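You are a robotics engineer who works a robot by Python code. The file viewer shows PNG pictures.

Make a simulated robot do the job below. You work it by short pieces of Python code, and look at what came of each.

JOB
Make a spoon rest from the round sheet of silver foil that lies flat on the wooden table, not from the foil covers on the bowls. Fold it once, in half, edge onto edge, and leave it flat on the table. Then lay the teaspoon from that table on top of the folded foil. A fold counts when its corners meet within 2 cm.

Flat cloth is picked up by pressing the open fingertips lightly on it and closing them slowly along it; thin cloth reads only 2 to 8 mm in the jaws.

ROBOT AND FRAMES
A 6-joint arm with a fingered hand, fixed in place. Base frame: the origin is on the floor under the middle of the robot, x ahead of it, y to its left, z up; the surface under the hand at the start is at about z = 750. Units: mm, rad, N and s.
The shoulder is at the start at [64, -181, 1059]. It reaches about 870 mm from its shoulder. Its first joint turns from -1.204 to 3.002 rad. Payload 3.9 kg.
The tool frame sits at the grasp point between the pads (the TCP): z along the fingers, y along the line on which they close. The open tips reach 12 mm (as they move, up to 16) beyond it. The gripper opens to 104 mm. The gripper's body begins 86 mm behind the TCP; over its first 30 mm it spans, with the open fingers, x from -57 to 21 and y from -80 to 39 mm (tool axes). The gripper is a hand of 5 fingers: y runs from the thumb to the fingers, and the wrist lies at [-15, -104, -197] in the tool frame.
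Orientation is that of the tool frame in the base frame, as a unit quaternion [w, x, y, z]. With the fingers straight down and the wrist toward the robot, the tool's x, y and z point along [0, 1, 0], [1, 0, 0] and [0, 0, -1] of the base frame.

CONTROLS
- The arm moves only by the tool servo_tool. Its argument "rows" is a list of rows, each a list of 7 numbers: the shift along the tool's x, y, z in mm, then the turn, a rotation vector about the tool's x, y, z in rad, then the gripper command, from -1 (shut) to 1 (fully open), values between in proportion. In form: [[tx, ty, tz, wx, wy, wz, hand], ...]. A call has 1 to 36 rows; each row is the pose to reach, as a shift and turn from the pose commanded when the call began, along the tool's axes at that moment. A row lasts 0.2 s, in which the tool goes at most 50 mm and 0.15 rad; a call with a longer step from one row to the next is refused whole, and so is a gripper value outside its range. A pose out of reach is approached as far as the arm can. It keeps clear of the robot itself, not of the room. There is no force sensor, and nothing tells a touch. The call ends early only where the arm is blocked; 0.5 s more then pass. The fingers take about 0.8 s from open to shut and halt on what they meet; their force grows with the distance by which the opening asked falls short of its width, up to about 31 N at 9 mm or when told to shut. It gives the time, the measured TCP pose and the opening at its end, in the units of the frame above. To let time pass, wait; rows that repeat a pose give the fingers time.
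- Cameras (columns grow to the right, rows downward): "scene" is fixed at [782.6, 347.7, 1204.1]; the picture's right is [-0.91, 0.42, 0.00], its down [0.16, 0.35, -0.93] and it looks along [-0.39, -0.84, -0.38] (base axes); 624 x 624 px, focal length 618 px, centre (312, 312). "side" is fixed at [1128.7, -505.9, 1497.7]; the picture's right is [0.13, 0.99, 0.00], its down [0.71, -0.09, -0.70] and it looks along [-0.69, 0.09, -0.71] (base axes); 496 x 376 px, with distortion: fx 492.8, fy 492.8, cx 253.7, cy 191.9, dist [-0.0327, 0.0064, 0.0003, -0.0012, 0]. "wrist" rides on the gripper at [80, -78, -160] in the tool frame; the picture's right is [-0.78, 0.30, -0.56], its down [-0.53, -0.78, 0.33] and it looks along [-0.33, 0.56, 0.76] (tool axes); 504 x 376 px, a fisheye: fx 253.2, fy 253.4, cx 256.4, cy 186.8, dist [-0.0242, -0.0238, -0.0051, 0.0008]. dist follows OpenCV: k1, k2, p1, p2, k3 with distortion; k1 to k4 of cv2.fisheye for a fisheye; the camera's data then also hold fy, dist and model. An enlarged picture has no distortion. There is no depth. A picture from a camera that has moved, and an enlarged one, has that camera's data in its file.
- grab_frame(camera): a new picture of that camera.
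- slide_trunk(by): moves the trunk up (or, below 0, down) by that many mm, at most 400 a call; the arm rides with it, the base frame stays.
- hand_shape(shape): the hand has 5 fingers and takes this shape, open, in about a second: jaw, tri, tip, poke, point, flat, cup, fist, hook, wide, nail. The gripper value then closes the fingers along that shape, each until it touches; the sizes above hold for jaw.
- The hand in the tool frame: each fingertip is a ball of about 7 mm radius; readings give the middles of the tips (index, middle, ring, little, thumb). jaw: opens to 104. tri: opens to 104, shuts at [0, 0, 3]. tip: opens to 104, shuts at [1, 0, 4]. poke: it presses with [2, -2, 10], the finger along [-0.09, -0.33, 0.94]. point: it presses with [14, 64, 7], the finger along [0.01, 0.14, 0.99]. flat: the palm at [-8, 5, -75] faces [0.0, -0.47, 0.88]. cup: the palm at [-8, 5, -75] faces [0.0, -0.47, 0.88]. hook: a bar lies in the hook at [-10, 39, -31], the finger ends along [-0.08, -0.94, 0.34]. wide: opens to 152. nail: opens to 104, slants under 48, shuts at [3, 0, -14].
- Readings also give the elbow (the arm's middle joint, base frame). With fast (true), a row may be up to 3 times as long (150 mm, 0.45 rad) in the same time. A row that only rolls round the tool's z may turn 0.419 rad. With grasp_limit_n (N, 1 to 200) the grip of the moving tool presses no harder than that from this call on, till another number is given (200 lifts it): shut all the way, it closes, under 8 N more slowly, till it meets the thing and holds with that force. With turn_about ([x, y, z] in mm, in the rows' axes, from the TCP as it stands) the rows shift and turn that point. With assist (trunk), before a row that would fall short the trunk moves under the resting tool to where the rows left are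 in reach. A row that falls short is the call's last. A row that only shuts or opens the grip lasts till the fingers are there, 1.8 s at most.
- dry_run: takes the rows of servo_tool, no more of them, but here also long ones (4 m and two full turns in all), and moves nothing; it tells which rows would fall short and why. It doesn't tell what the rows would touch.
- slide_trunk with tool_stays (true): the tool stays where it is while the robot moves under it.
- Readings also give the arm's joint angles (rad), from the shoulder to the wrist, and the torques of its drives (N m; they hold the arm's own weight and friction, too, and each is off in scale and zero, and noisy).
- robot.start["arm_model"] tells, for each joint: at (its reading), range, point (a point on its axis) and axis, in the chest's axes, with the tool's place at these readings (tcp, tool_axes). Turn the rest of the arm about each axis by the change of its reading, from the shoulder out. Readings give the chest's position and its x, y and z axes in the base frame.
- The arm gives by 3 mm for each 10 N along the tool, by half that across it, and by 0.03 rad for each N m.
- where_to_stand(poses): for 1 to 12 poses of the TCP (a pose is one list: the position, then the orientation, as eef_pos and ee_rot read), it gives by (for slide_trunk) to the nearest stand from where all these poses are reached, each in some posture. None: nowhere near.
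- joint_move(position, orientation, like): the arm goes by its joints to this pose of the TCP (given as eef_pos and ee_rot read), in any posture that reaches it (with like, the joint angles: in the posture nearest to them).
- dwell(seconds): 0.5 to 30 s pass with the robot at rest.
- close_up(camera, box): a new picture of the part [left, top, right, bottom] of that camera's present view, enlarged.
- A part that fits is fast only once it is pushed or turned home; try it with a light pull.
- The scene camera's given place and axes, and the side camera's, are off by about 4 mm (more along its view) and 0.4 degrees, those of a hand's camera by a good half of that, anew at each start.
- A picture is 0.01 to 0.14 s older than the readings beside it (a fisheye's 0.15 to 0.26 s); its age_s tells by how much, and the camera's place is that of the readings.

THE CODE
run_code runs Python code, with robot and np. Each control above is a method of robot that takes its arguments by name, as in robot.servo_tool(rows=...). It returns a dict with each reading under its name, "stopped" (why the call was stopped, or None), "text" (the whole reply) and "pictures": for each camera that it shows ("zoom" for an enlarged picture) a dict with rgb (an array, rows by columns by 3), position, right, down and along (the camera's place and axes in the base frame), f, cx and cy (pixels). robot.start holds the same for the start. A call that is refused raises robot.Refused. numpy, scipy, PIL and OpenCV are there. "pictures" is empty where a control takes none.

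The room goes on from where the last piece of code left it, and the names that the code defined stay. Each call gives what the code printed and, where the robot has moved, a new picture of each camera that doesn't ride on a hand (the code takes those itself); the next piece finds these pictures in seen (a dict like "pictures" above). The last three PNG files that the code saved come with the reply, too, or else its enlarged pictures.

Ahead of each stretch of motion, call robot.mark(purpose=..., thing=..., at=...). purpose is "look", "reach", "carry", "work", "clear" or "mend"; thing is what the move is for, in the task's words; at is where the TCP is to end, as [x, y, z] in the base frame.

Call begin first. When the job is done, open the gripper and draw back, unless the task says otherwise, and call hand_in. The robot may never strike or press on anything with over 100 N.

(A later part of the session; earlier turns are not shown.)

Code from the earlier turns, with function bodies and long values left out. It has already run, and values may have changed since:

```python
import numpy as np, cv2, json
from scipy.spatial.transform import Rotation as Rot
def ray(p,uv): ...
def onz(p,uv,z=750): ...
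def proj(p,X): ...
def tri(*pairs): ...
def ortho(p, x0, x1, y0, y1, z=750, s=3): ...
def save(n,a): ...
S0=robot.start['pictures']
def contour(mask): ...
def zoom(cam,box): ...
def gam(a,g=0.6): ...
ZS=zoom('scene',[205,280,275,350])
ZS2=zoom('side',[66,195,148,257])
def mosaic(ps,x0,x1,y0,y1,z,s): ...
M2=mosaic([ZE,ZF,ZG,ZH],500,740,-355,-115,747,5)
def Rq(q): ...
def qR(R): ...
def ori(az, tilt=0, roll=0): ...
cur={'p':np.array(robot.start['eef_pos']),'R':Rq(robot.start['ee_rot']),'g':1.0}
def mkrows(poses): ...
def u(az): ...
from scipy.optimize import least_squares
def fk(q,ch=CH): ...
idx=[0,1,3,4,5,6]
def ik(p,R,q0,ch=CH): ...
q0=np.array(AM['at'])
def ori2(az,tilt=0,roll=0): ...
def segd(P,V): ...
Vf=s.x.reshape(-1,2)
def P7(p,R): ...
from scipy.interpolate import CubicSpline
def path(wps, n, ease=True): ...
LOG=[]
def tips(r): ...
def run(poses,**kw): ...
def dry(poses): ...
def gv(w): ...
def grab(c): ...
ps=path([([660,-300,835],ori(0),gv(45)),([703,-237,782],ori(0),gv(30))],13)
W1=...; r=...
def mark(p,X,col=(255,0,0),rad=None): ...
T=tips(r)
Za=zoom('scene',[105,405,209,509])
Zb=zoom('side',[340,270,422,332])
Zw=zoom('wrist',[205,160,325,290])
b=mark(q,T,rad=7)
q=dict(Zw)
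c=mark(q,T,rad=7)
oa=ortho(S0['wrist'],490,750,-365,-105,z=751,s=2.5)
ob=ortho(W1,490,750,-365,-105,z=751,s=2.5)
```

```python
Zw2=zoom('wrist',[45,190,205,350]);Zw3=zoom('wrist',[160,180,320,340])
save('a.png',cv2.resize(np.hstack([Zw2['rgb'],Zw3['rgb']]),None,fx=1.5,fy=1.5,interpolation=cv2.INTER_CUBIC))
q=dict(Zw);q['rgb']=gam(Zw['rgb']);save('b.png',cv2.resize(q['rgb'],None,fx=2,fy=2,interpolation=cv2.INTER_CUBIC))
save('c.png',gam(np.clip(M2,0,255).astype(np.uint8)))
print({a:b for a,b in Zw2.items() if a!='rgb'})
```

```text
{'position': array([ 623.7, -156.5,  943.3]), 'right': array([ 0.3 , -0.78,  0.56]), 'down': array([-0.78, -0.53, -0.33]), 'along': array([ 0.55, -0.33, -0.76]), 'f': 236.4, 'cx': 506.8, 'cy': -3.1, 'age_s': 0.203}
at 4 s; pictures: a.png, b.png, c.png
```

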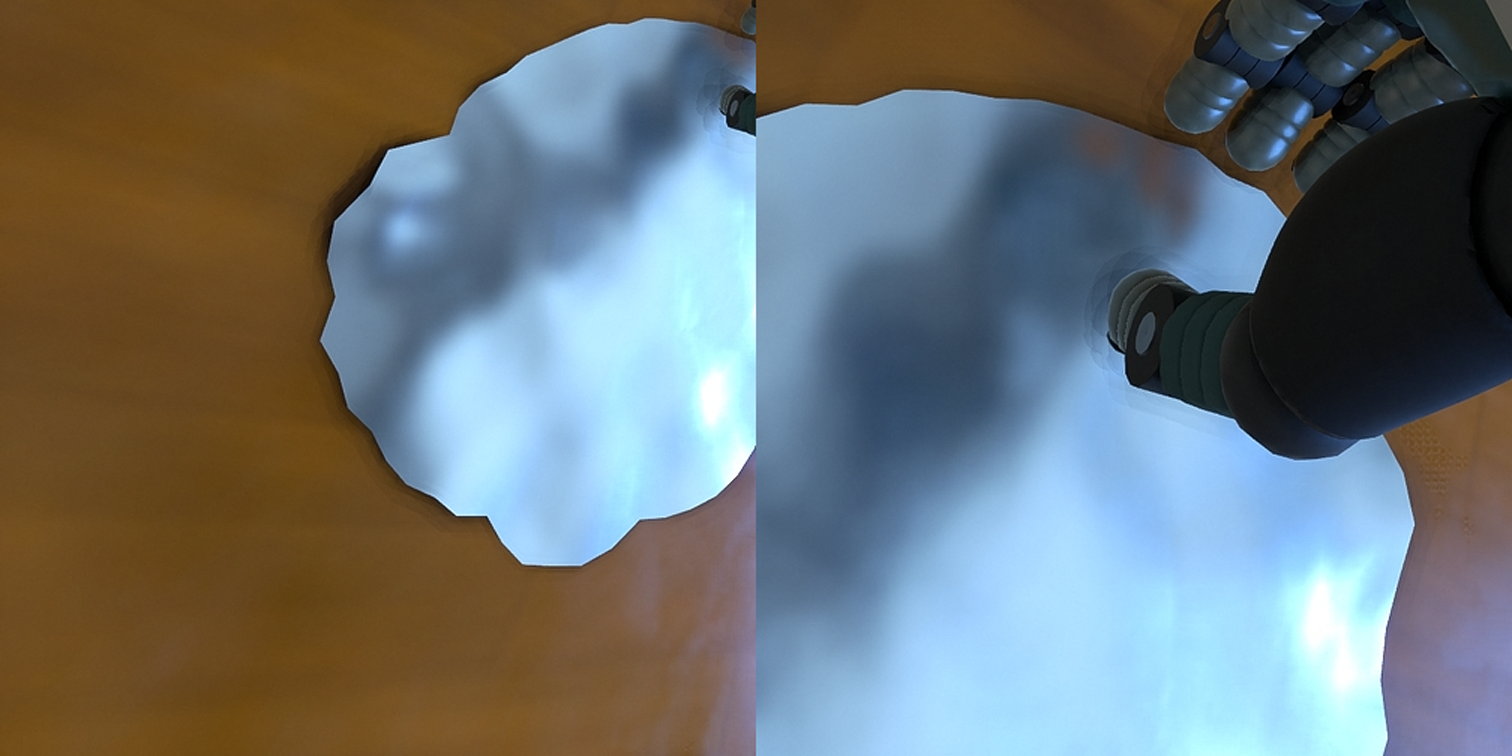

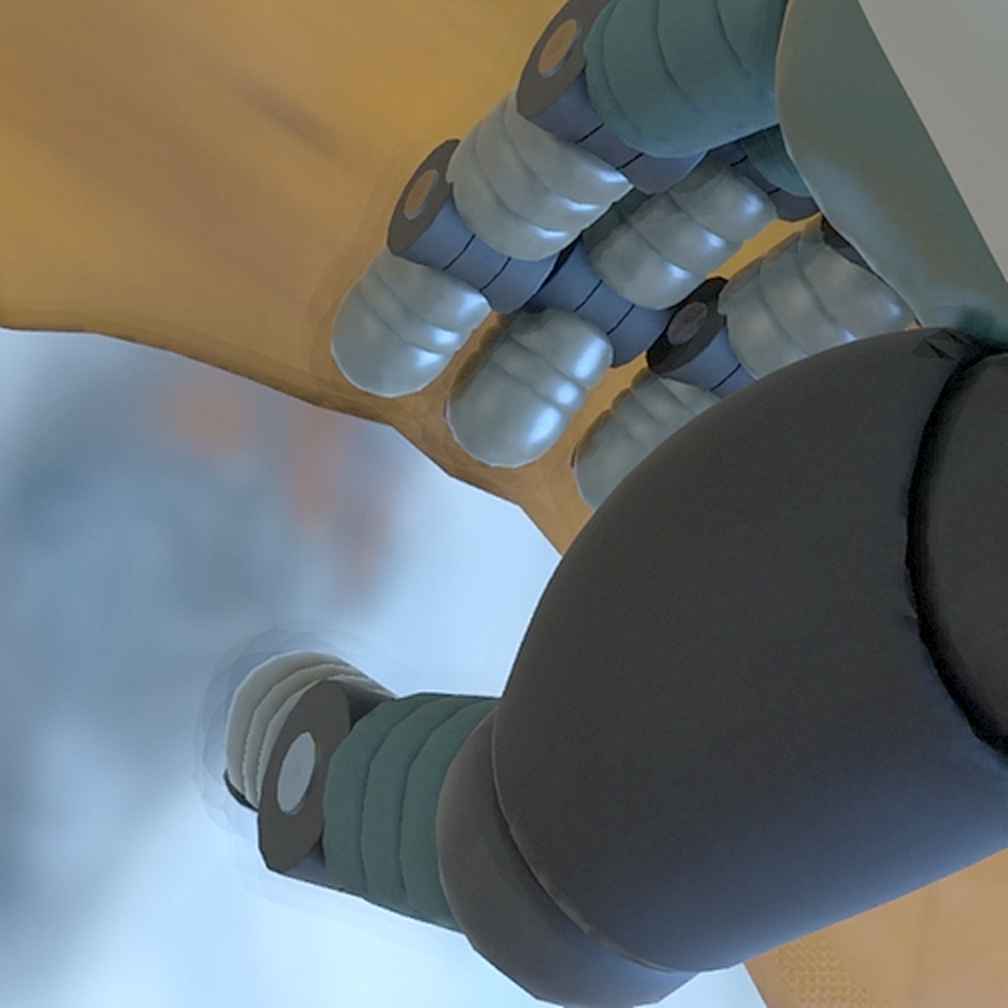

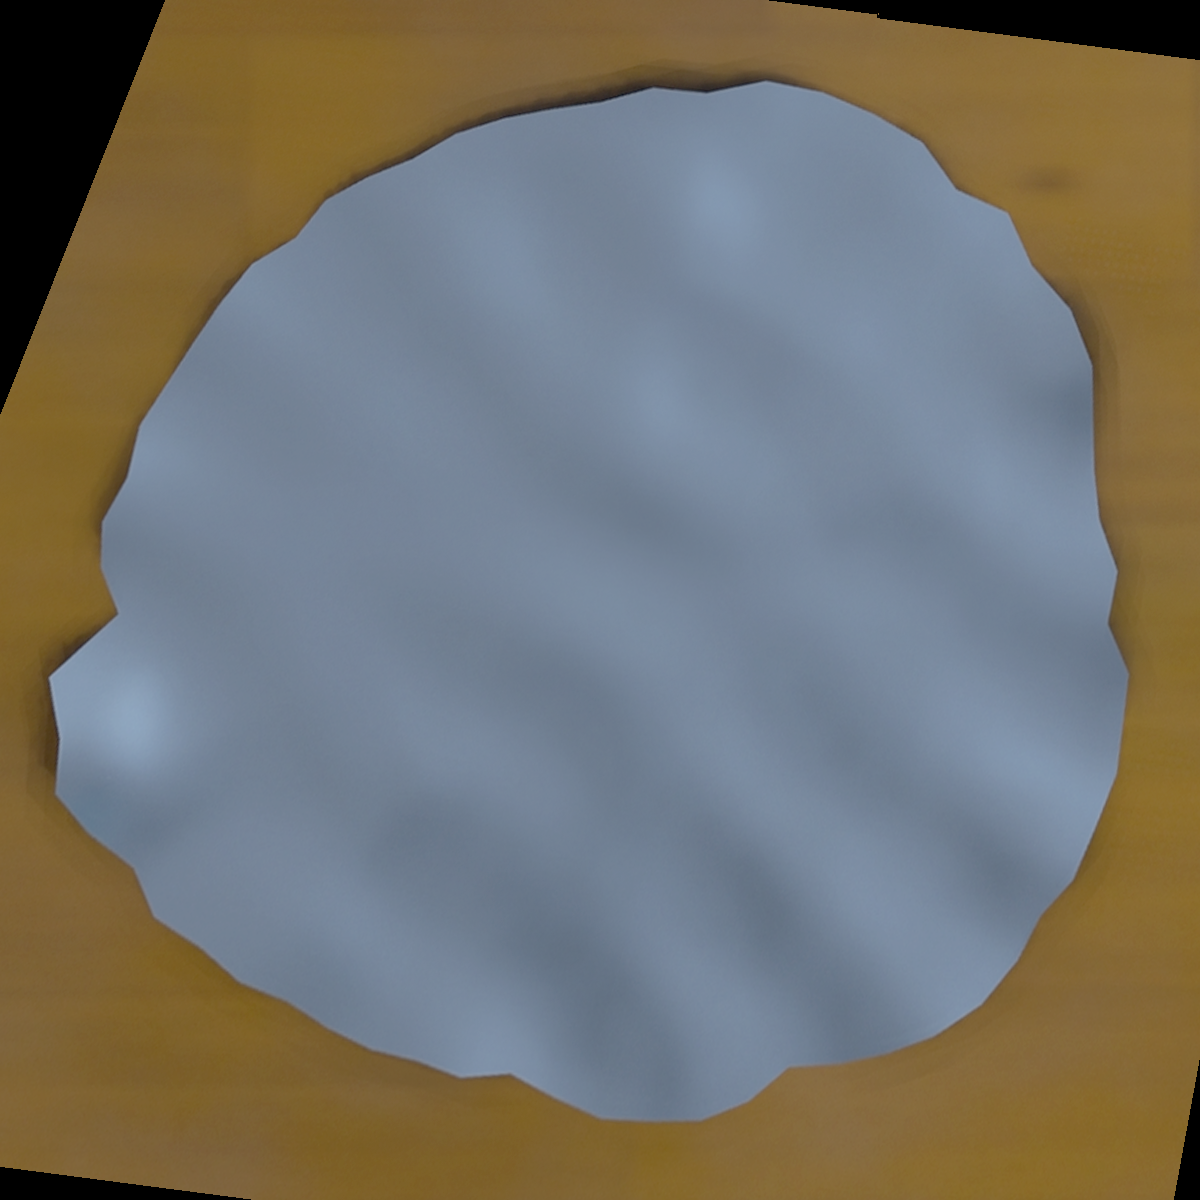

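```python
side_px={0:(766,81),1:(707,92),2:(653,87),9:(327,198),10:(296,237),11:(251,264),19:(118,614),20:(49,678),21:(60,740),22:(56,794),24:(133,869),25:(154,917),32:(461,1078),33:(511,1074),35:(601,1119),37:(702,1120),39:(788,1068),50:(1129,675),51:(1108,624),52:(1117,571),56:(1092,366),59:(1008,212),60:(957,189),61:(923,142)}
wr={19:(Zw2,(450,134)),20:(Zw2,(388,150)),21:(Zw2,(370,186)),22:(Zw2,(334,222)),24:(Zw2,(335,297)),25:(Zw2,(320,341)),32:(Zw2,(456,516)),33:(Zw2,(487,516)),35:(Zw2,(522,564)),37:(Zw2,(582,565)),39:(Zw2,(640,520)),
 11:(Zw3,(806-756,103)),10:(Zw3,(858-756,105)),9:(Zw3,(903-756,89)),2:(Zw3,(1197-756,150)),1:(Zw3,(1224-756,174)),0:(Zw3,(1264-756,192)),56:(Zw3,(1415-756,524))}
def mos2w(px,z=747): return np.array([740-px[1]/5,-115-px[0]/5,z])
def dirto(p,X): d=X-p['position'];return d/np.linalg.norm(d)
obs=[] # (cam, key, origin, dir, sigma mm)
for k,px in side_px.items():
    obs.append(('side',k,S0['side']['position'],dirto(S0['side'],mos2w(px)),0.4))
    obs.append(('scene',k,S0['scene']['position'],dirto(S0['scene'],mos2w(Vf[k])),0.4))
for k,(p,px) in wr.items(): obs.append(('wrist',k,p['position'],ray(p,np.array(px)/1.5)[0],0.5))
fixed={'i':T[0],'m':T[1],'t':T[4]}
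obs+=[('scene','i',Za['position'],ray(Za,(255,461))[0],0.6),('scene','t',Za['position'],ray(Za,(488,373))[0],0.6),
      ('wrist','i',Zw['position'],ray(Zw,(389/2,340/2))[0],0.5),('wrist','m',Zw['position'],ray(Zw,(504/2,409/2))[0],0.5)]
obs+=[('scene','c',S0['scene']['position'],ray(S0['scene'],(518,552))[0],1.5),('side','c',S0['side']['position'],ray(S0['side'],(438,175))[0],2.5),
      ('scene','n',ZS['position'],ray(ZS,(301,302))[0],1.5),('side','n',ZS2['position'],ray(ZS2,(313,172))[0],1.5),
      ('scene','h',ZS['position'],ray(ZS,(203,203))[0],1.5),('side','h',ZS2['position'],ray(ZS2,(29,207))[0],1.5)]
keys=list(side_px)+['c','n','h'];X0=[mos2w(side_px[k],751) for k in side_px]+[[402,0,750],[460,-690,760],[455,-785,752]]
cams=['scene','side','wrist'];sig={'scene':(4,0.4),'side':(4,0.4),'wrist':(2,0.25)}
def res(x):
    cp={c:x[6*i:6*i+6] for i,c in enumerate(cams)};Xs=dict(zip(keys,x[18:].reshape(-1,3)));Xs.update(fixed);o=[]
    for c,k,O,d,sg in obs:
        dd=Rot.from_rotvec(np.radians(cp[c][3:])).apply(d);v=Xs[k]-(O+cp[c][:3]);o+=list((v-dd*(v@dd))/sg)
    for c in cams: o+=list(cp[c][:3]/sig[c][0])+list(cp[c][3:]/sig[c][1])
    o+=[(Xs['c'][2]-750)/3,(Xs['h'][2]-Xs['c'][2]-2)/1.5]
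    return np.array(o)
s=least_squares(res,np.r_[np.zeros(18),np.ravel(X0)]);print(np.sqrt(np.mean(s.fun**2)))
CP={c:s.x[6*i:6*i+6] for i,c in enumerate(cams)};print(CP)
RIM=dict(zip(keys,s.x[18:].reshape(-1,3)))
for k in RIM: print(k,RIM[k])
```

```text
0.25322818415319603
{'scene': array([ 5.25,  2.94,  3.04, -0.28, -0.26,  0.22]), 'side': array([-0.7 ,  0.77, -1.28, -0.04, -0.06, -0.19]), 'wrist': array([ 0.64, -2.46, -0.79, -0.04, -0.12,  0.09])}
0 [ 729.06 -269.24  753.18]
1 [ 727.08 -257.46  753.54]
2 [ 728.42 -247.34  754.23]
9 [ 705.18 -181.58  751.74]
10 [ 697.54 -175.44  751.6 ]
11 [ 692.67 -166.87  752.22]
19 [ 623.24 -140.05  751.8 ]
20 [ 612.49 -127.7   754.48]
21 [ 601.98 -131.05  756.77]
22 [ 590.75 -129.86  756.23]
24 [ 573.31 -143.21  752.48]
25 [ 563.6  -147.33  752.4 ]
32 [ 532.96 -208.59  754.08]
33 [ 532.52 -217.96  752.66]
35 [ 523.17 -235.55  752.26]
37 [ 523.13 -255.72  752.55]
39 [ 533.05 -272.64  752.09]
50 [ 611.65 -340.67  753.39]
51 [ 621.89 -336.66  753.85]
52 [ 632.11 -338.42  753.6 ]
56 [ 673.78 -334.05  755.42]
59 [ 701.8  -316.52  751.32]
60 [ 706.88 -306.6   752.03]
61 [ 716.31 -299.96  752.29]
c [406.17  -0.91 751.63]
n [ 470.38 -686.02  765.32]
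h [ 463.18 -779.92  753.64]
at 4 s; pictures: none, as the robot has not moved
```

```python
def fix(p,cam):
    q=dict(p);c=CP[cam]
    if cam=='wrist':
        A=np.array([p['right'],p['down'],p['along']]).T;A1=np.array([W1['right'],W1['down'],W1['along']]).T
        M=A@np.linalg.inv(A1);dt=M@c[:3];Rr=Rot.from_rotvec(M@np.radians(c[3:]))
    else: dt=c[:3];Rr=Rot.from_rotvec(np.radians(c[3:]))
    q['position']=p['position']+dt
    for k in('right','down','along'): q[k]=Rr.apply(p[k])
    return q
def zf(cam,box): return fix(zoom(cam,box),cam)
def gf(cam): return fix(grab(cam),cam)
def zat(cam,X,half):
    p=gf(cam);uv=proj(p,X)[0];h,w=p['rgb'].shape[:2];hx=half;hy=half*(h/w if cam=='side' else 1)
    x0=int(np.clip(uv[0]-hx,0,w-2*hx));y0=int(np.clip(uv[1]-hy,0,h-2*hy))
    return zf(cam,[x0,y0,x0+2*hx,y0+2*hy])
def up(a,f): return cv2.resize(a,None,fx=f,fy=f,interpolation=cv2.INTER_CUBIC)
ps=path([([707,-237,768],ori(0),gv(30)),([707,-237,760.5],ori(0),gv(30))],6)
r=run(ps)
Za=zat('scene',[700,-237,770],52);save('a.png',gam(Za['rgb']))
Zw=zf('wrist',[205,160,325,290]);save('b.png',up(gam(Zw['rgb']),1.5))
print(robot.grab_frame(camera='wrist')['text'])
```

```text
stopped None t 5.3 pos [705.2, -236.5, 762.3] err [-1.8  0.5  1.8] roterr [0.08 0.08 0.  ] w 30.6
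 tips [[5.4, 22.4, 4.2], [-11.2, 22.4, 3.6], [-26.9, 22.4, 0.1], [-42.6, 25.5, -11.5], [-0.2, -22.3, 2.6]]
 tips base [[727.6, -231.1, 758.1], [727.6, -247.7, 758.7], [727.6, -263.4, 762.1], [682.9, -236.7, 759.7]]
 tq [16.62, 1.47, 0.28, 7.1, -0.78, 0.66, -0.2] chest [28.4, -2.4, 1066.0]
taken
at 5 s; pictures: scene, side, a.png, b.png
```

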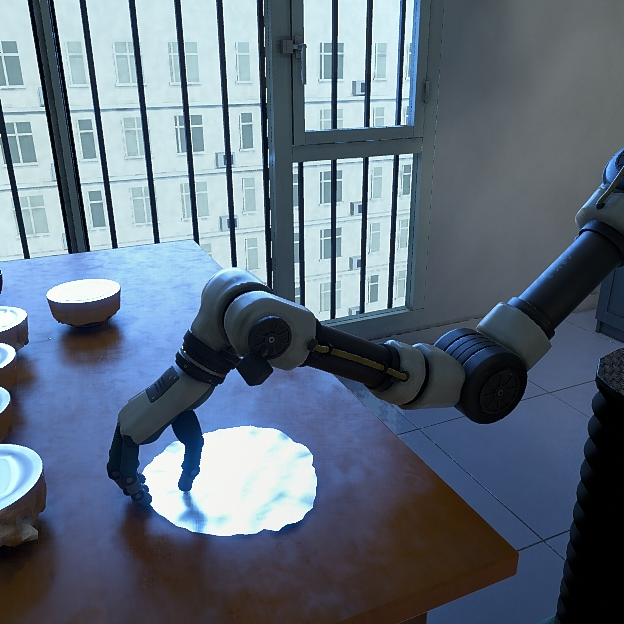

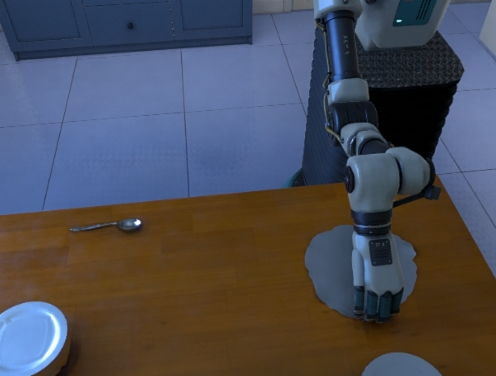

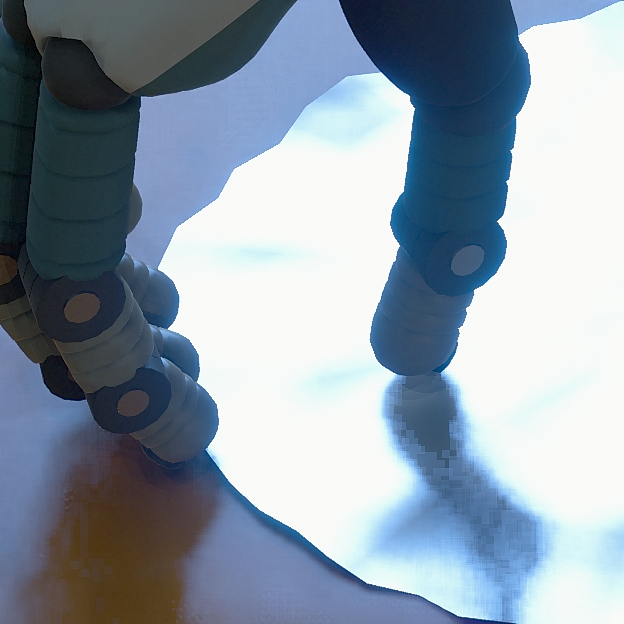

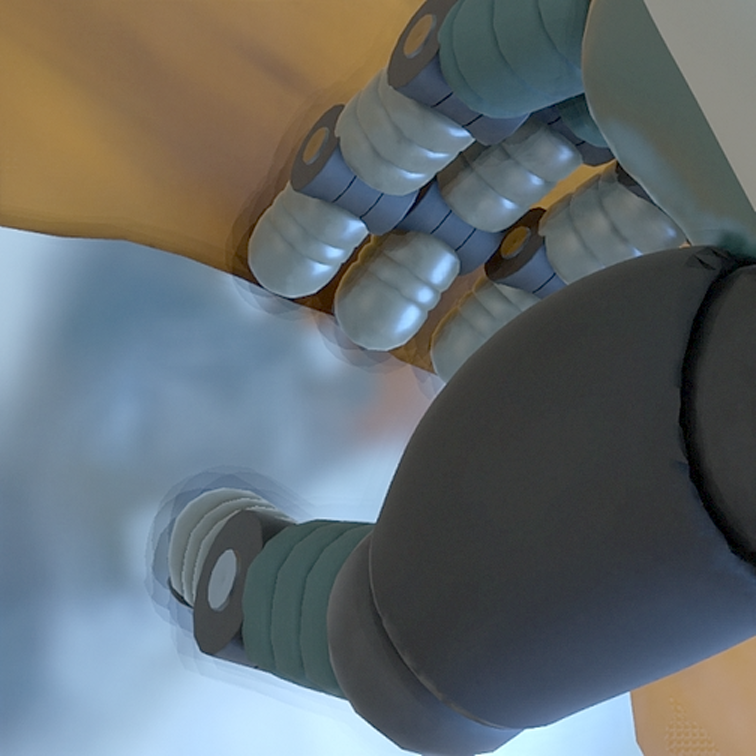

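```python
RP=np.array([RIM[k] for k in side_px])
def top(cam,z=752,s=2.5,box=(490,760,-370,-100),half=None):
    p=zat(cam,[(box[0]+box[1])/2,(box[2]+box[3])/2,z],half or (115 if cam=='scene' else 75));o=ortho(p,*box,z=z,s=s)
    if cam=='side': o=gam(o)
    for X in RP:
        Y=onz(p,proj(p,X),z)[0];cv2.circle(o,(int((box[3]-Y[1])*s),int((box[1]-Y[0])*s)),2,(255,0,0),-1)
    return o
save('a.png',np.hstack([top('scene'),top('side')]))
q=dict(Zw);q['rgb']=gam(Zw['rgb']);q['rgb']=mark(q,tips(r),rad=7);save('b.png',up(mark(q,RP),1.5))
```

```text
at 5 s; pictures: a.png, b.png
```

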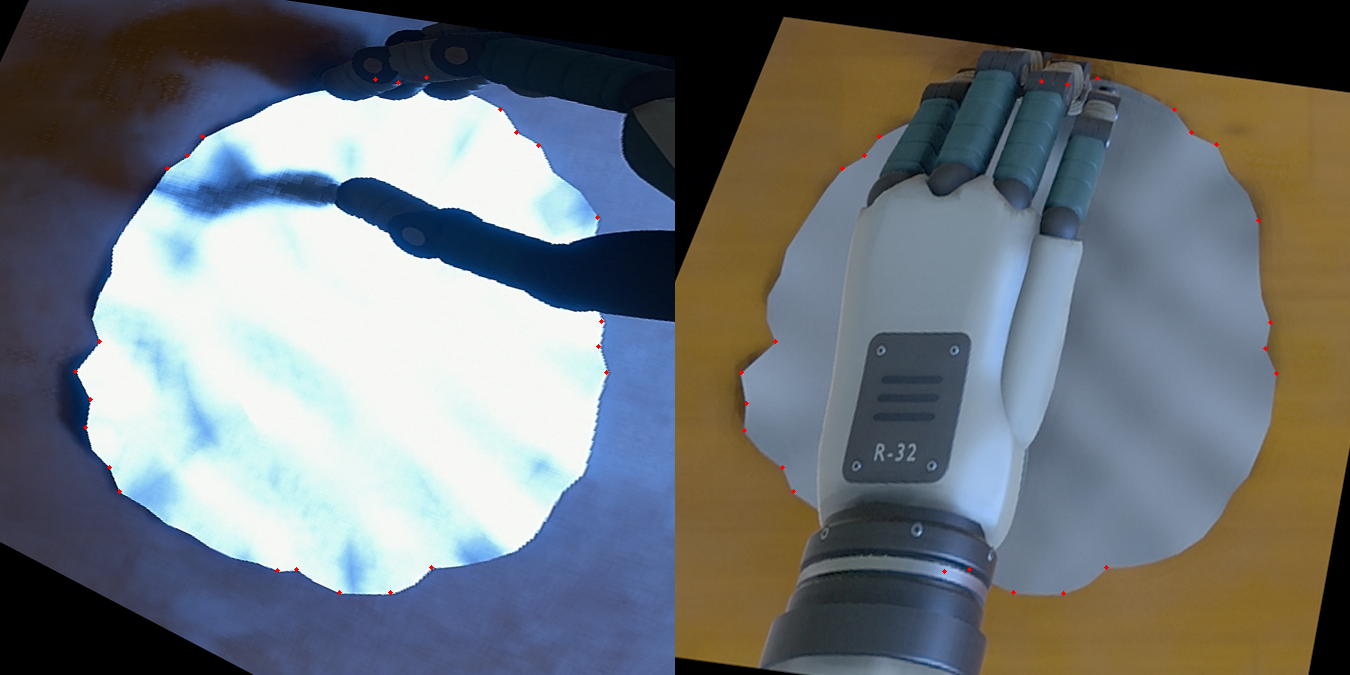

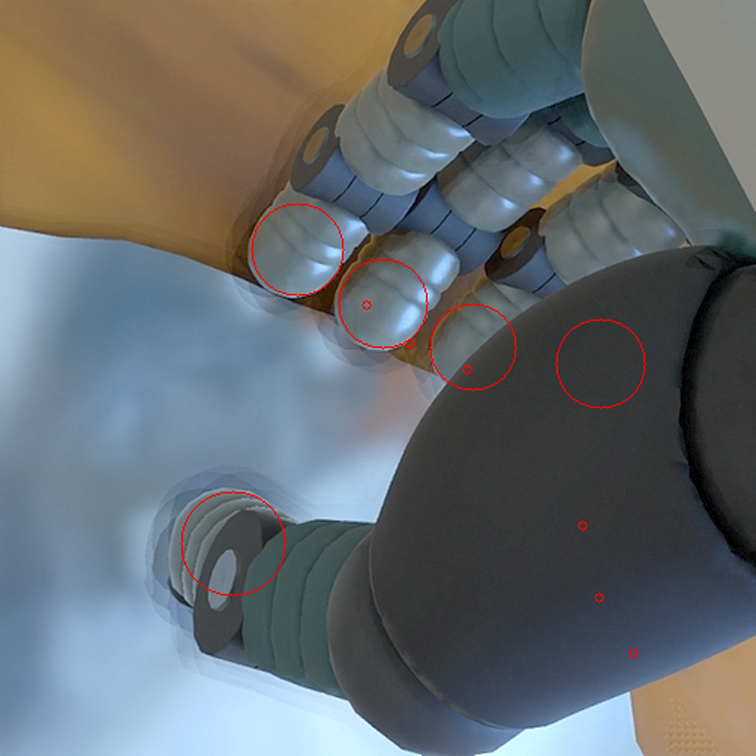

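```python
ps=[([707,-237,759.3],ori(0),gv(30))]*2
for w in (28,26,24,22,20,18): ps.append(([707-(30-w)/2,-237,759.3],ori(0),gv(w)))
r=run(ps,grasp_limit_n=12)
def look(X=None):
    X=np.array(r['eef_pos']) if X is None else X
    Za=zat('scene',X,52);save('a.png',gam(Za['rgb']))
    Zw=zf('wrist',[195,160,325,290]);save('b.png',up(gam(Zw['rgb']),1.5))
look()
```

```text
stopped None t 7.6 pos [697.6, -236.4, 761.7] err [-3.4  0.6  2.4] roterr [0. 0. 0.] w 15.5
 tips [[6.3, 11.2, 3.4], [-10.4, 14.2, 2.9], [-26.9, 11.2, -0.3], [-43.4, 11.8, -12.5], [0.8, -8.5, 1.1]]
 tips base [[708.8, -230.1, 758.3], [711.8, -246.8, 758.8], [708.8, -263.3, 762.0], [689.1, -235.6, 760.6]]
 tq [14.98, 1.89, 0.19, 6.48, -0.69, 0.19, -0.2] chest [28.2, -2.3, 1066.0]
at 8 s; pictures: scene, side, a.png, b.png
```

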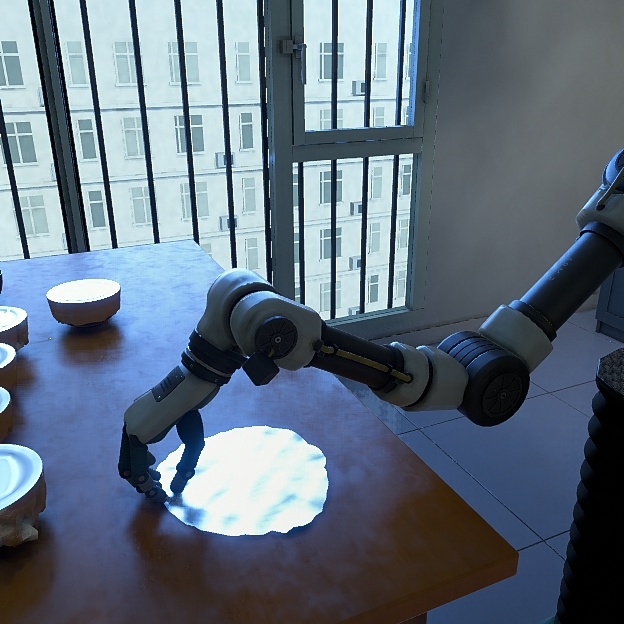

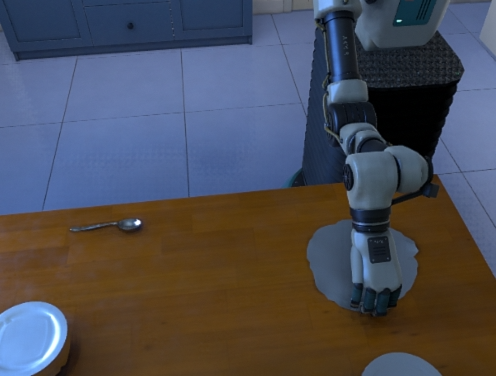

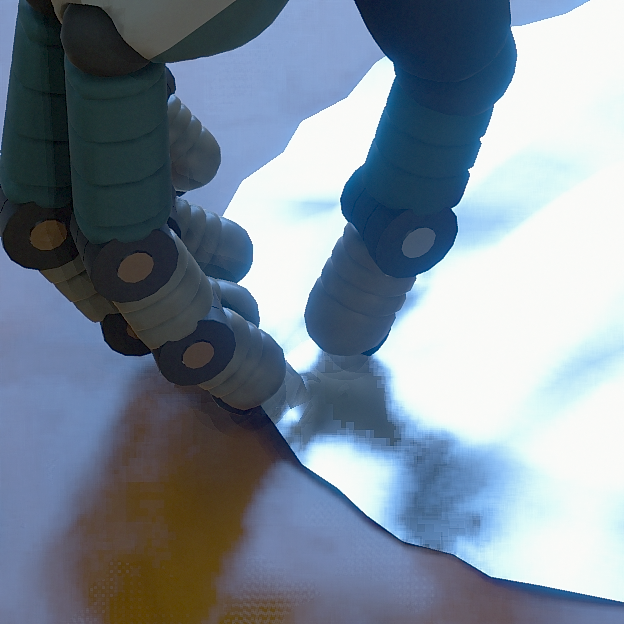

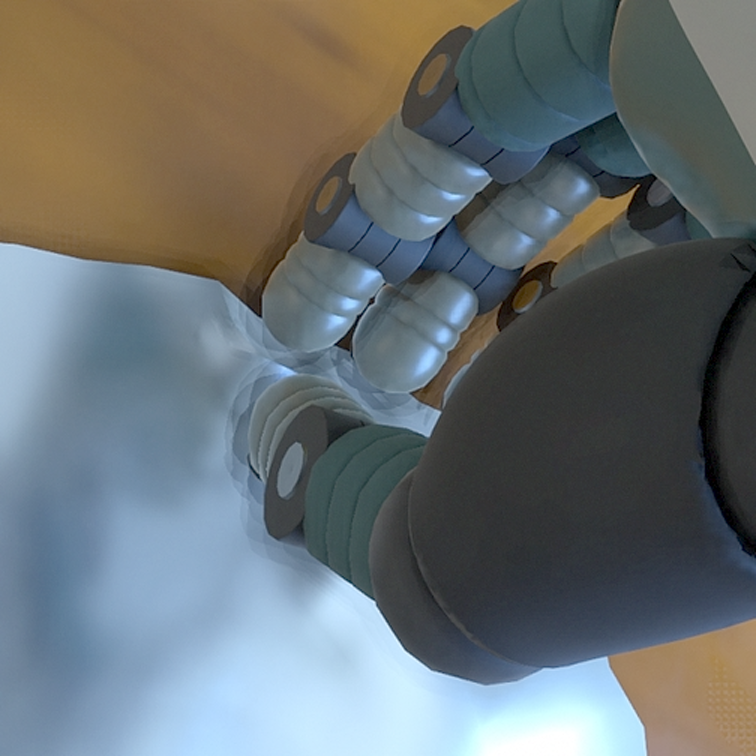

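```python
save('a.png',np.hstack([top('scene',box=(480,750,-370,-100)),top('side',box=(480,750,-370,-100))]))
Wn=gf('wrist');save('b.png',up(Wn['rgb'],2))
Zw=zf('wrist',[205,205,285,285]);q=dict(Zw);q['rgb']=gam(Zw['rgb']);save('c.png',up(mark(q,tips(r),rad=7),2))
```

```text
at 8 s; pictures: a.png, b.png, c.png
```

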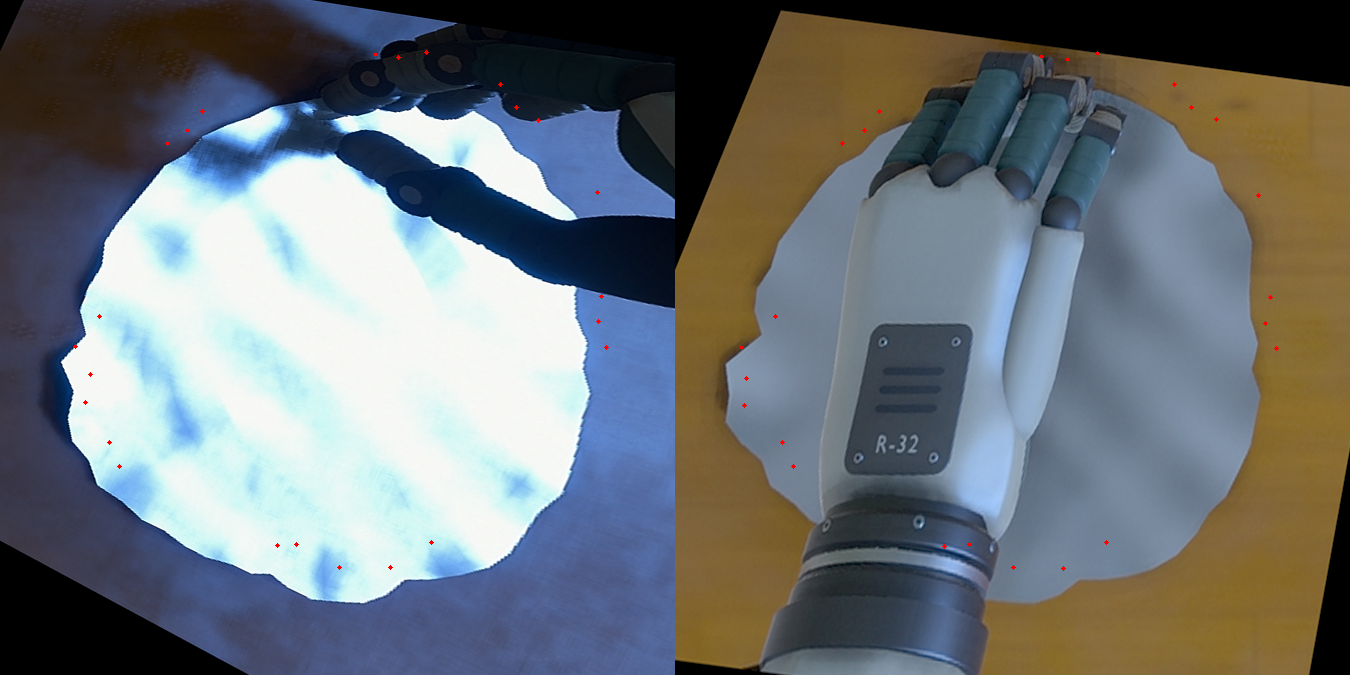

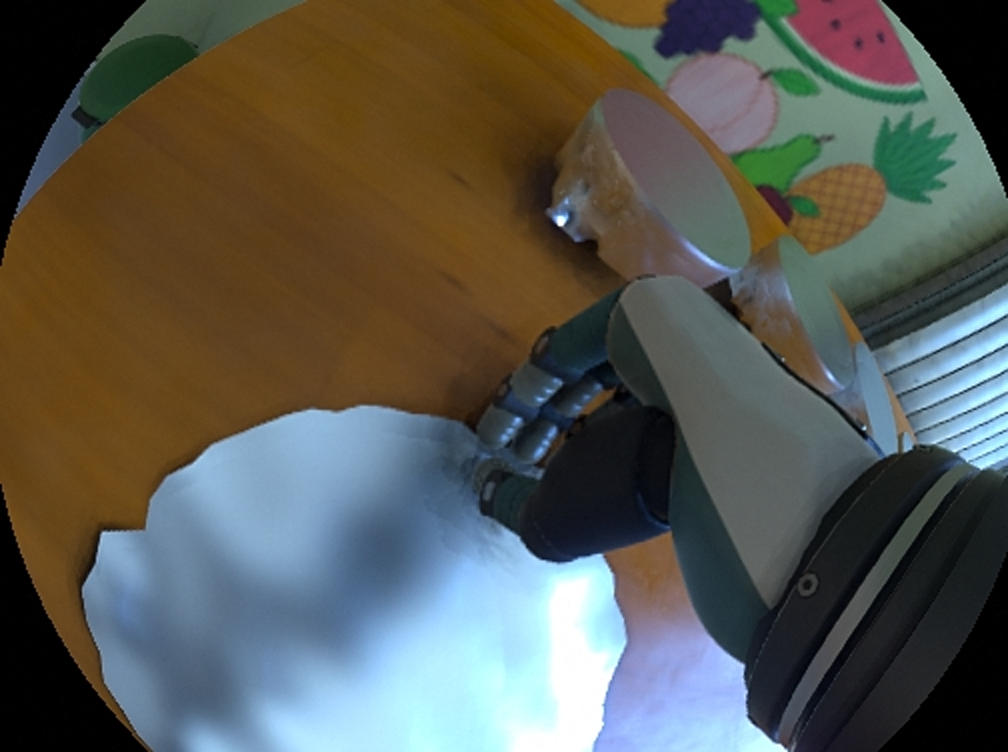

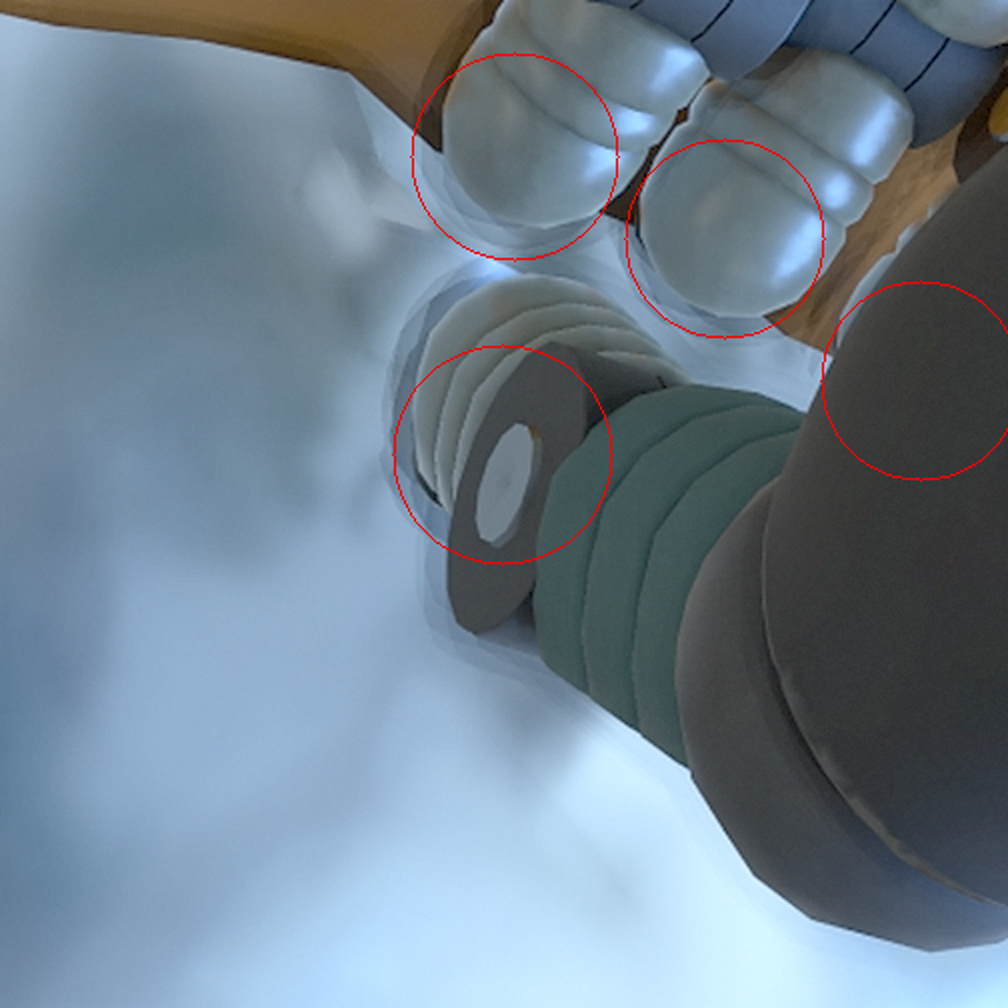

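```python
# full rim model from the first scene pictures, corrected
S0f=fix(S0['scene'],'scene')
ks=sorted(side_px);zs=np.interp(np.arange(64),ks,[RIM[k][2] for k in ks],period=64)
RIM64=np.array([onz(S0f,proj(S0['scene'],mos2w(Vf[k])),zs[k])[0] for k in range(64)])
C0=RIM64[:,:2].mean(0);print(C0)
def foilmask(p,cam):
    a=p['rgb'].astype(int)
    return (a[...,1]>190) if cam=='scene' else ((a[...,2]-a[...,0])>8)
from scipy.spatial import cKDTree
def moved(x,pts=None):
    pts=RIM64 if pts is None else pts
    c,s=np.cos(np.radians(x[2])),np.sin(np.radians(x[2]));Q=pts.copy();Q[:,:2]=(pts[:,:2]-C0)@np.array([[c,s],[-s,c]])+C0+x[:2];return Q
def fitpose(x0,ids):
    ps=[(zat('scene',[610,-235,752],115),'scene'),(zat('side',[610,-235,752],75),'side')]
    trees=[]
    for p,c in ps:
        cs,_=cv2.findContours(foilmask(p,c).astype(np.uint8),cv2.RETR_LIST,cv2.CHAIN_APPROX_NONE);trees.append(cKDTree(np.vstack([k.reshape(-1,2) for k in cs if len(k)>50])))
    pts=np.vstack([RIM64[ids],(RIM64[ids]+RIM64[(np.array(ids)+1)%64])/2])
    f=lambda x:np.concatenate([t.query(proj(p,moved(x,pts)))[0] for t,(p,c) in zip(trees,ps)])
    s=least_squares(f,np.array(x0,float),loss='cauchy',f_scale=1.5,diff_step=None,x_scale=1,method='trf')
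    from scipy.optimize import minimize
    s=minimize(lambda x:np.log1p((f(x)/1.5)**2).sum(),s.x,method='Nelder-Mead',options=dict(initial_simplex=s.x+np.vstack([np.zeros(3),np.eye(3)])))
    print(s.x,np.median(f(s.x)));return s.x
FP=fitpose([-13,7,-3.5],list(range(10,58)))
print(moved(FP)[[1,2,3,4,5,19,35,51]])
```

```text
[ 623.76 -237.62]
[-12.57   5.44  -3.35] 0.6247219465618188
[[ 713.12 -258.17  753.54]
 [ 715.14 -247.76  754.23]
 [ 712.75 -237.2   753.87]
 [ 711.67 -226.9   753.52]
 [ 710.25 -216.87  753.16]
 [ 616.32 -134.62  751.8 ]
 [ 510.95 -224.24  752.26]
 [ 603.63 -330.79  753.85]]
at 8 s; pictures: 072_zoom.png, 074_zoom.png
```

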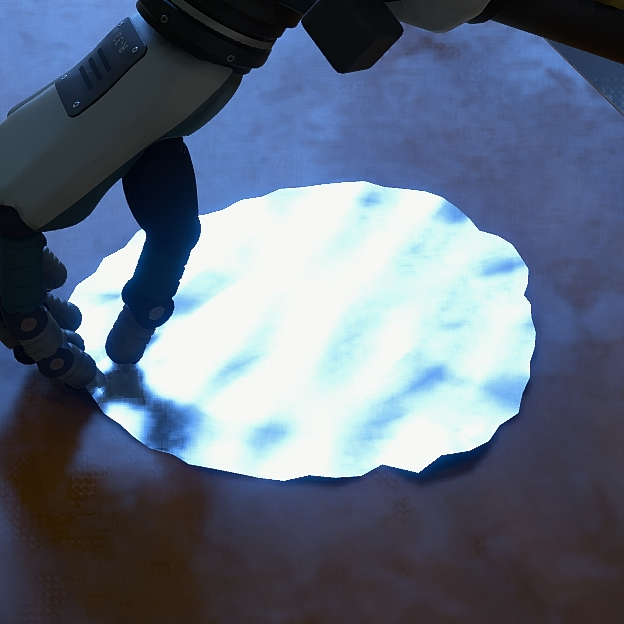

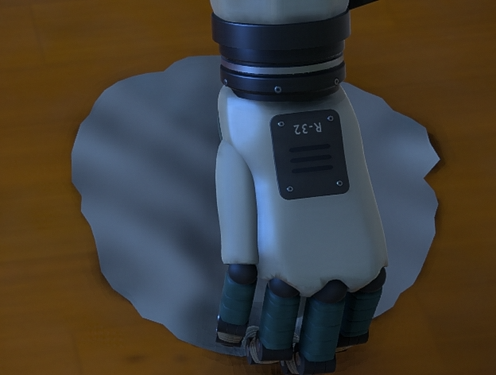

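```python
robot.mark(purpose='mend',thing='pinch on the far edge of the round foil sheet',at=[696,-236,760])
ps=[([700,-237,763],ori(0,1),gv(18)),([699,-237,766],ori(-1,2),gv(25)),([698,-236.5,766],ori(-2,3.5),gv(25)),([698,-236.5,763.5],ori(-2,4),gv(25)),([698,-236.5,760.5],ori(-2,4),gv(25)),([698,-236.5,758.7],ori(-2,4),gv(25))]
r=run(ps,grasp_limit_n=200)
look()
```

```text
stopped None t 9.1 pos [694.2, -237.0, 765.0] err [-3.8 -0.5  6.3] roterr [ 0.12  0.24 -0.21] w 23.7
 tips [[6.8, 19.7, 3.3], [-11.1, 19.0, 3.7], [-26.9, 19.4, 0.3], [-42.0, 22.5, -11.8], [0.5, -18.9, 2.6]]
 tips base [[714.3, -230.8, 763.1], [713.1, -248.7, 762.6], [712.7, -264.5, 765.9], [675.5, -235.9, 761.1]]
 tq [12.78, 1.31, 0.35, 5.01, -0.58, 0.29, -0.2] chest [27.0, -1.7, 1066.0]
at 9 s; pictures: scene, side, a.png, b.png
```

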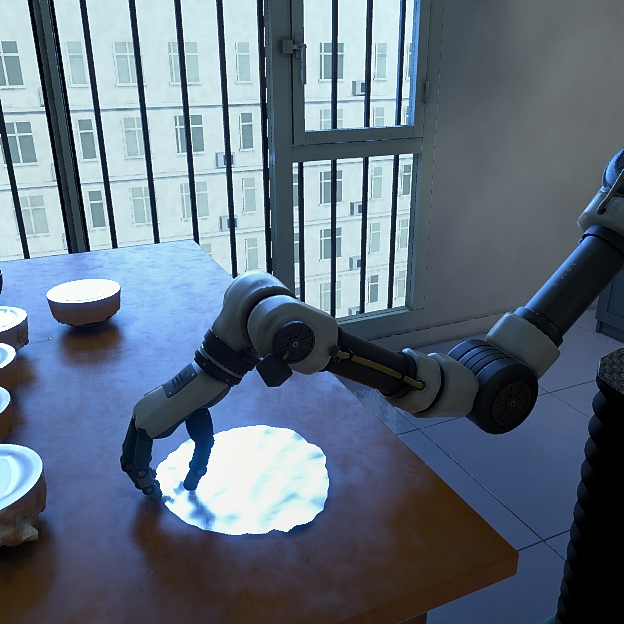

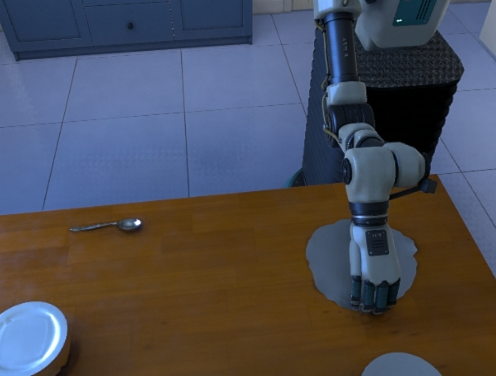

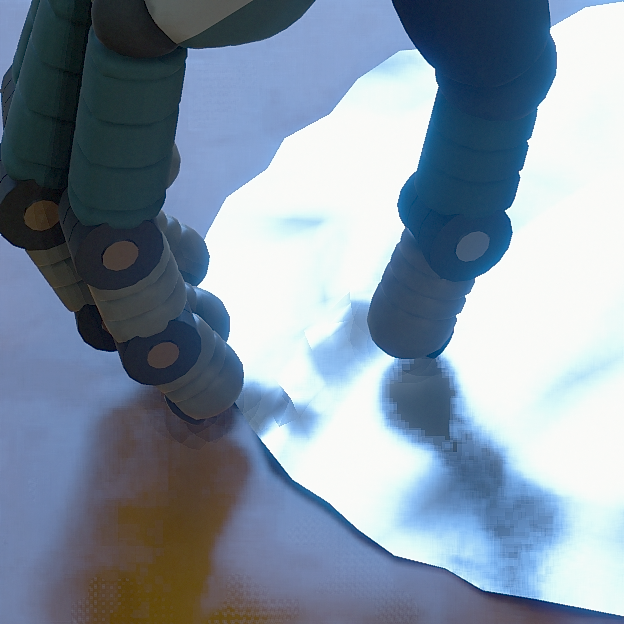

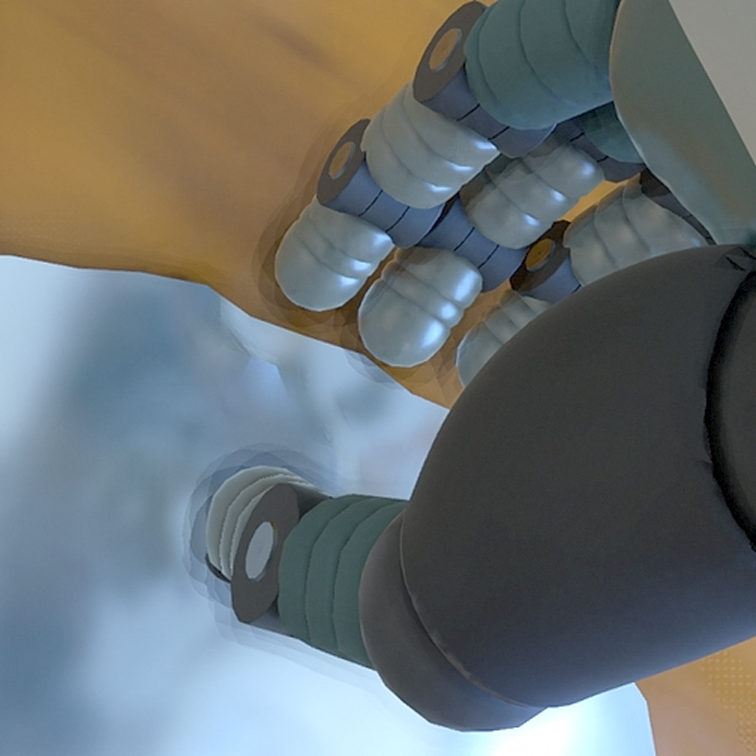

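```python
def camA(p): return np.array([p['right'],p['down'],p['along']]).T
Rs=Rq(robot.start['ee_rot']);MW=Rs.inv().as_matrix()@camA(S0['wrist']);OW=Rs.inv().apply(S0['wrist']['position']-np.array(robot.start['eef_pos']));print(OW)
def now():
    p=grab('wrist');R=Rot.from_matrix(camA(p)@np.linalg.inv(MW));return p['position']-R.apply(OW),R
p,R=now();print(p,np.degrees((cur['R'].inv()*R).as_rotvec()))
R=Rot.from_matrix(camA(W1)@np.linalg.inv(MW));print(W1['position']-R.apply(OW))
print(r['text'])
Za=zat('scene',[695,-237,765],52);q=dict(Za);q['rgb']=gam(Za['rgb']);save('a.png',up(mark(q,tips(r),rad=7),1.5))
```

```text
[  80.08  -79.92 -157.8 ]
[ 696.54 -235.97  765.47] [ 0.21  0.2  -0.19]
[ 703.21 -236.97  785.49]
clock: 9.1
eef_pos: [694.2, -237.0, 765.0]
ee_rot: [0.023, 0.718, 0.696, 0.025]
grip_width: 23.7
shape: jaw
fingertips: [[6.8, 19.7, 3.3], [-11.1, 19.0, 3.7], [-26.9, 19.4, 0.3], [-42.0, 22.5, -11.8], [0.5, -18.9, 2.6]]
joint angles: [0.906, 0.01, 0.0, 1.41, -0.009, -1.395, 0.028]
joint torques: [12.78, 1.31, 0.35, 5.01, -0.58, 0.29, -0.2]
elbow: [301.4, -181.5, 824.0]
joints allow a turn about the tool's z of: [1.745, -1.396]
trunk travel left (down, up): [-175.0, 282.0]
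chest position: [27.0, -1.7, 1066.0]
chest axes: [[0.9781, 0.0004, -0.2082], [0.0, 1.0, 0.0018], [0.2082, -0.0017, 0.9781]]
at 9 s; pictures: a.png
```

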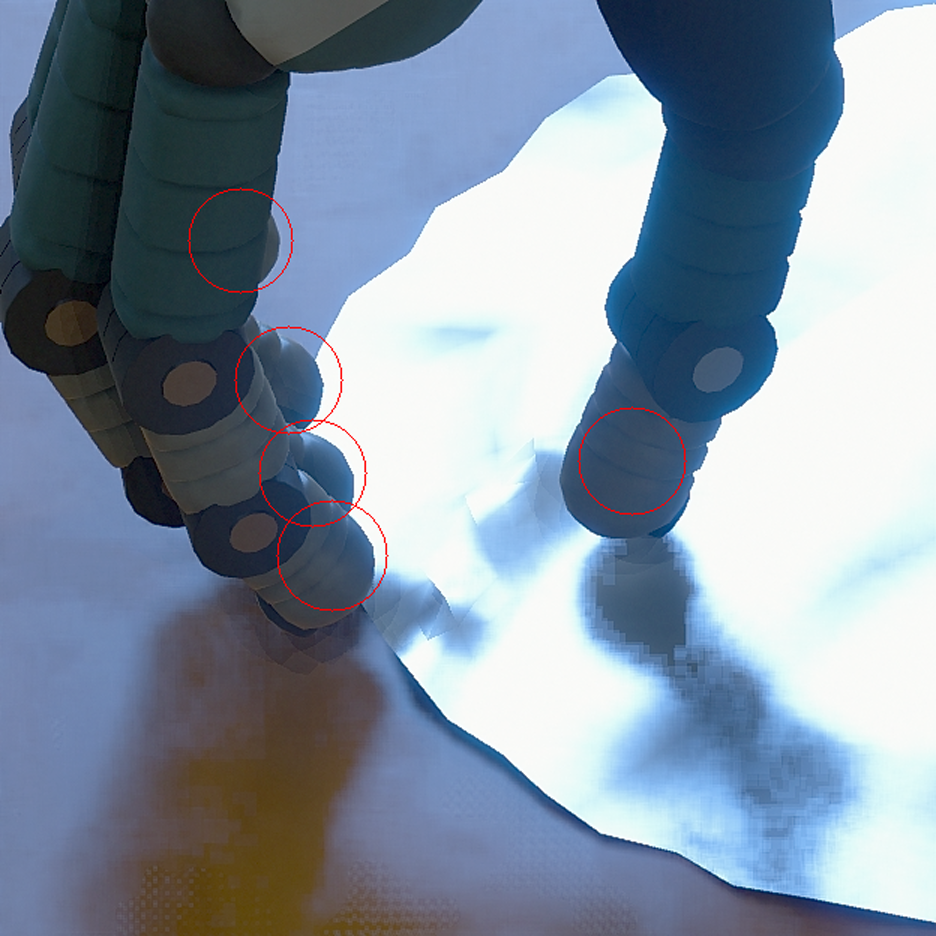

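```python
robot.mark(purpose='reach',thing='far edge of the round foil sheet',at=[685,-236,761])
ps=[([698,-236.5,758],ori(-2,2),gv(25)),([698,-236.5,757.5],ori(-2,0.5),gv(25))]
for w,tl in ((21.5,0.5),(18,0.7),(14.5,1),(11,1.3)): ps.append(([698-(25-w)/2,-236.5+(25-w)/2*0.035,757.3],ori(-2,tl),gv(w)))
r=run(ps)
look()
```

```text
stopped None t 10.9 pos [688.6, -236.4, 760.9] err [-2.4  -0.15  3.6 ] roterr [-0.16  0.19 -0.05] w 11.7
 tips [[6.5, 11.0, 3.9], [-11.0, 13.0, 4.5], [-27.3, 13.6, 0.4], [-42.1, 15.1, -11.5], [-0.6, -11.3, 2.4]]
 tips base [[699.9, -230.3, 757.3], [701.3, -247.8, 756.7], [701.3, -264.1, 760.8], [677.4, -236.6, 758.2]]
 tq [12.57, 1.38, 0.37, 5.41, -0.39, 0.1, -0.19] chest [27.4, -1.9, 1065.9]
at 11 s; pictures: scene, side, a.png, b.png
```

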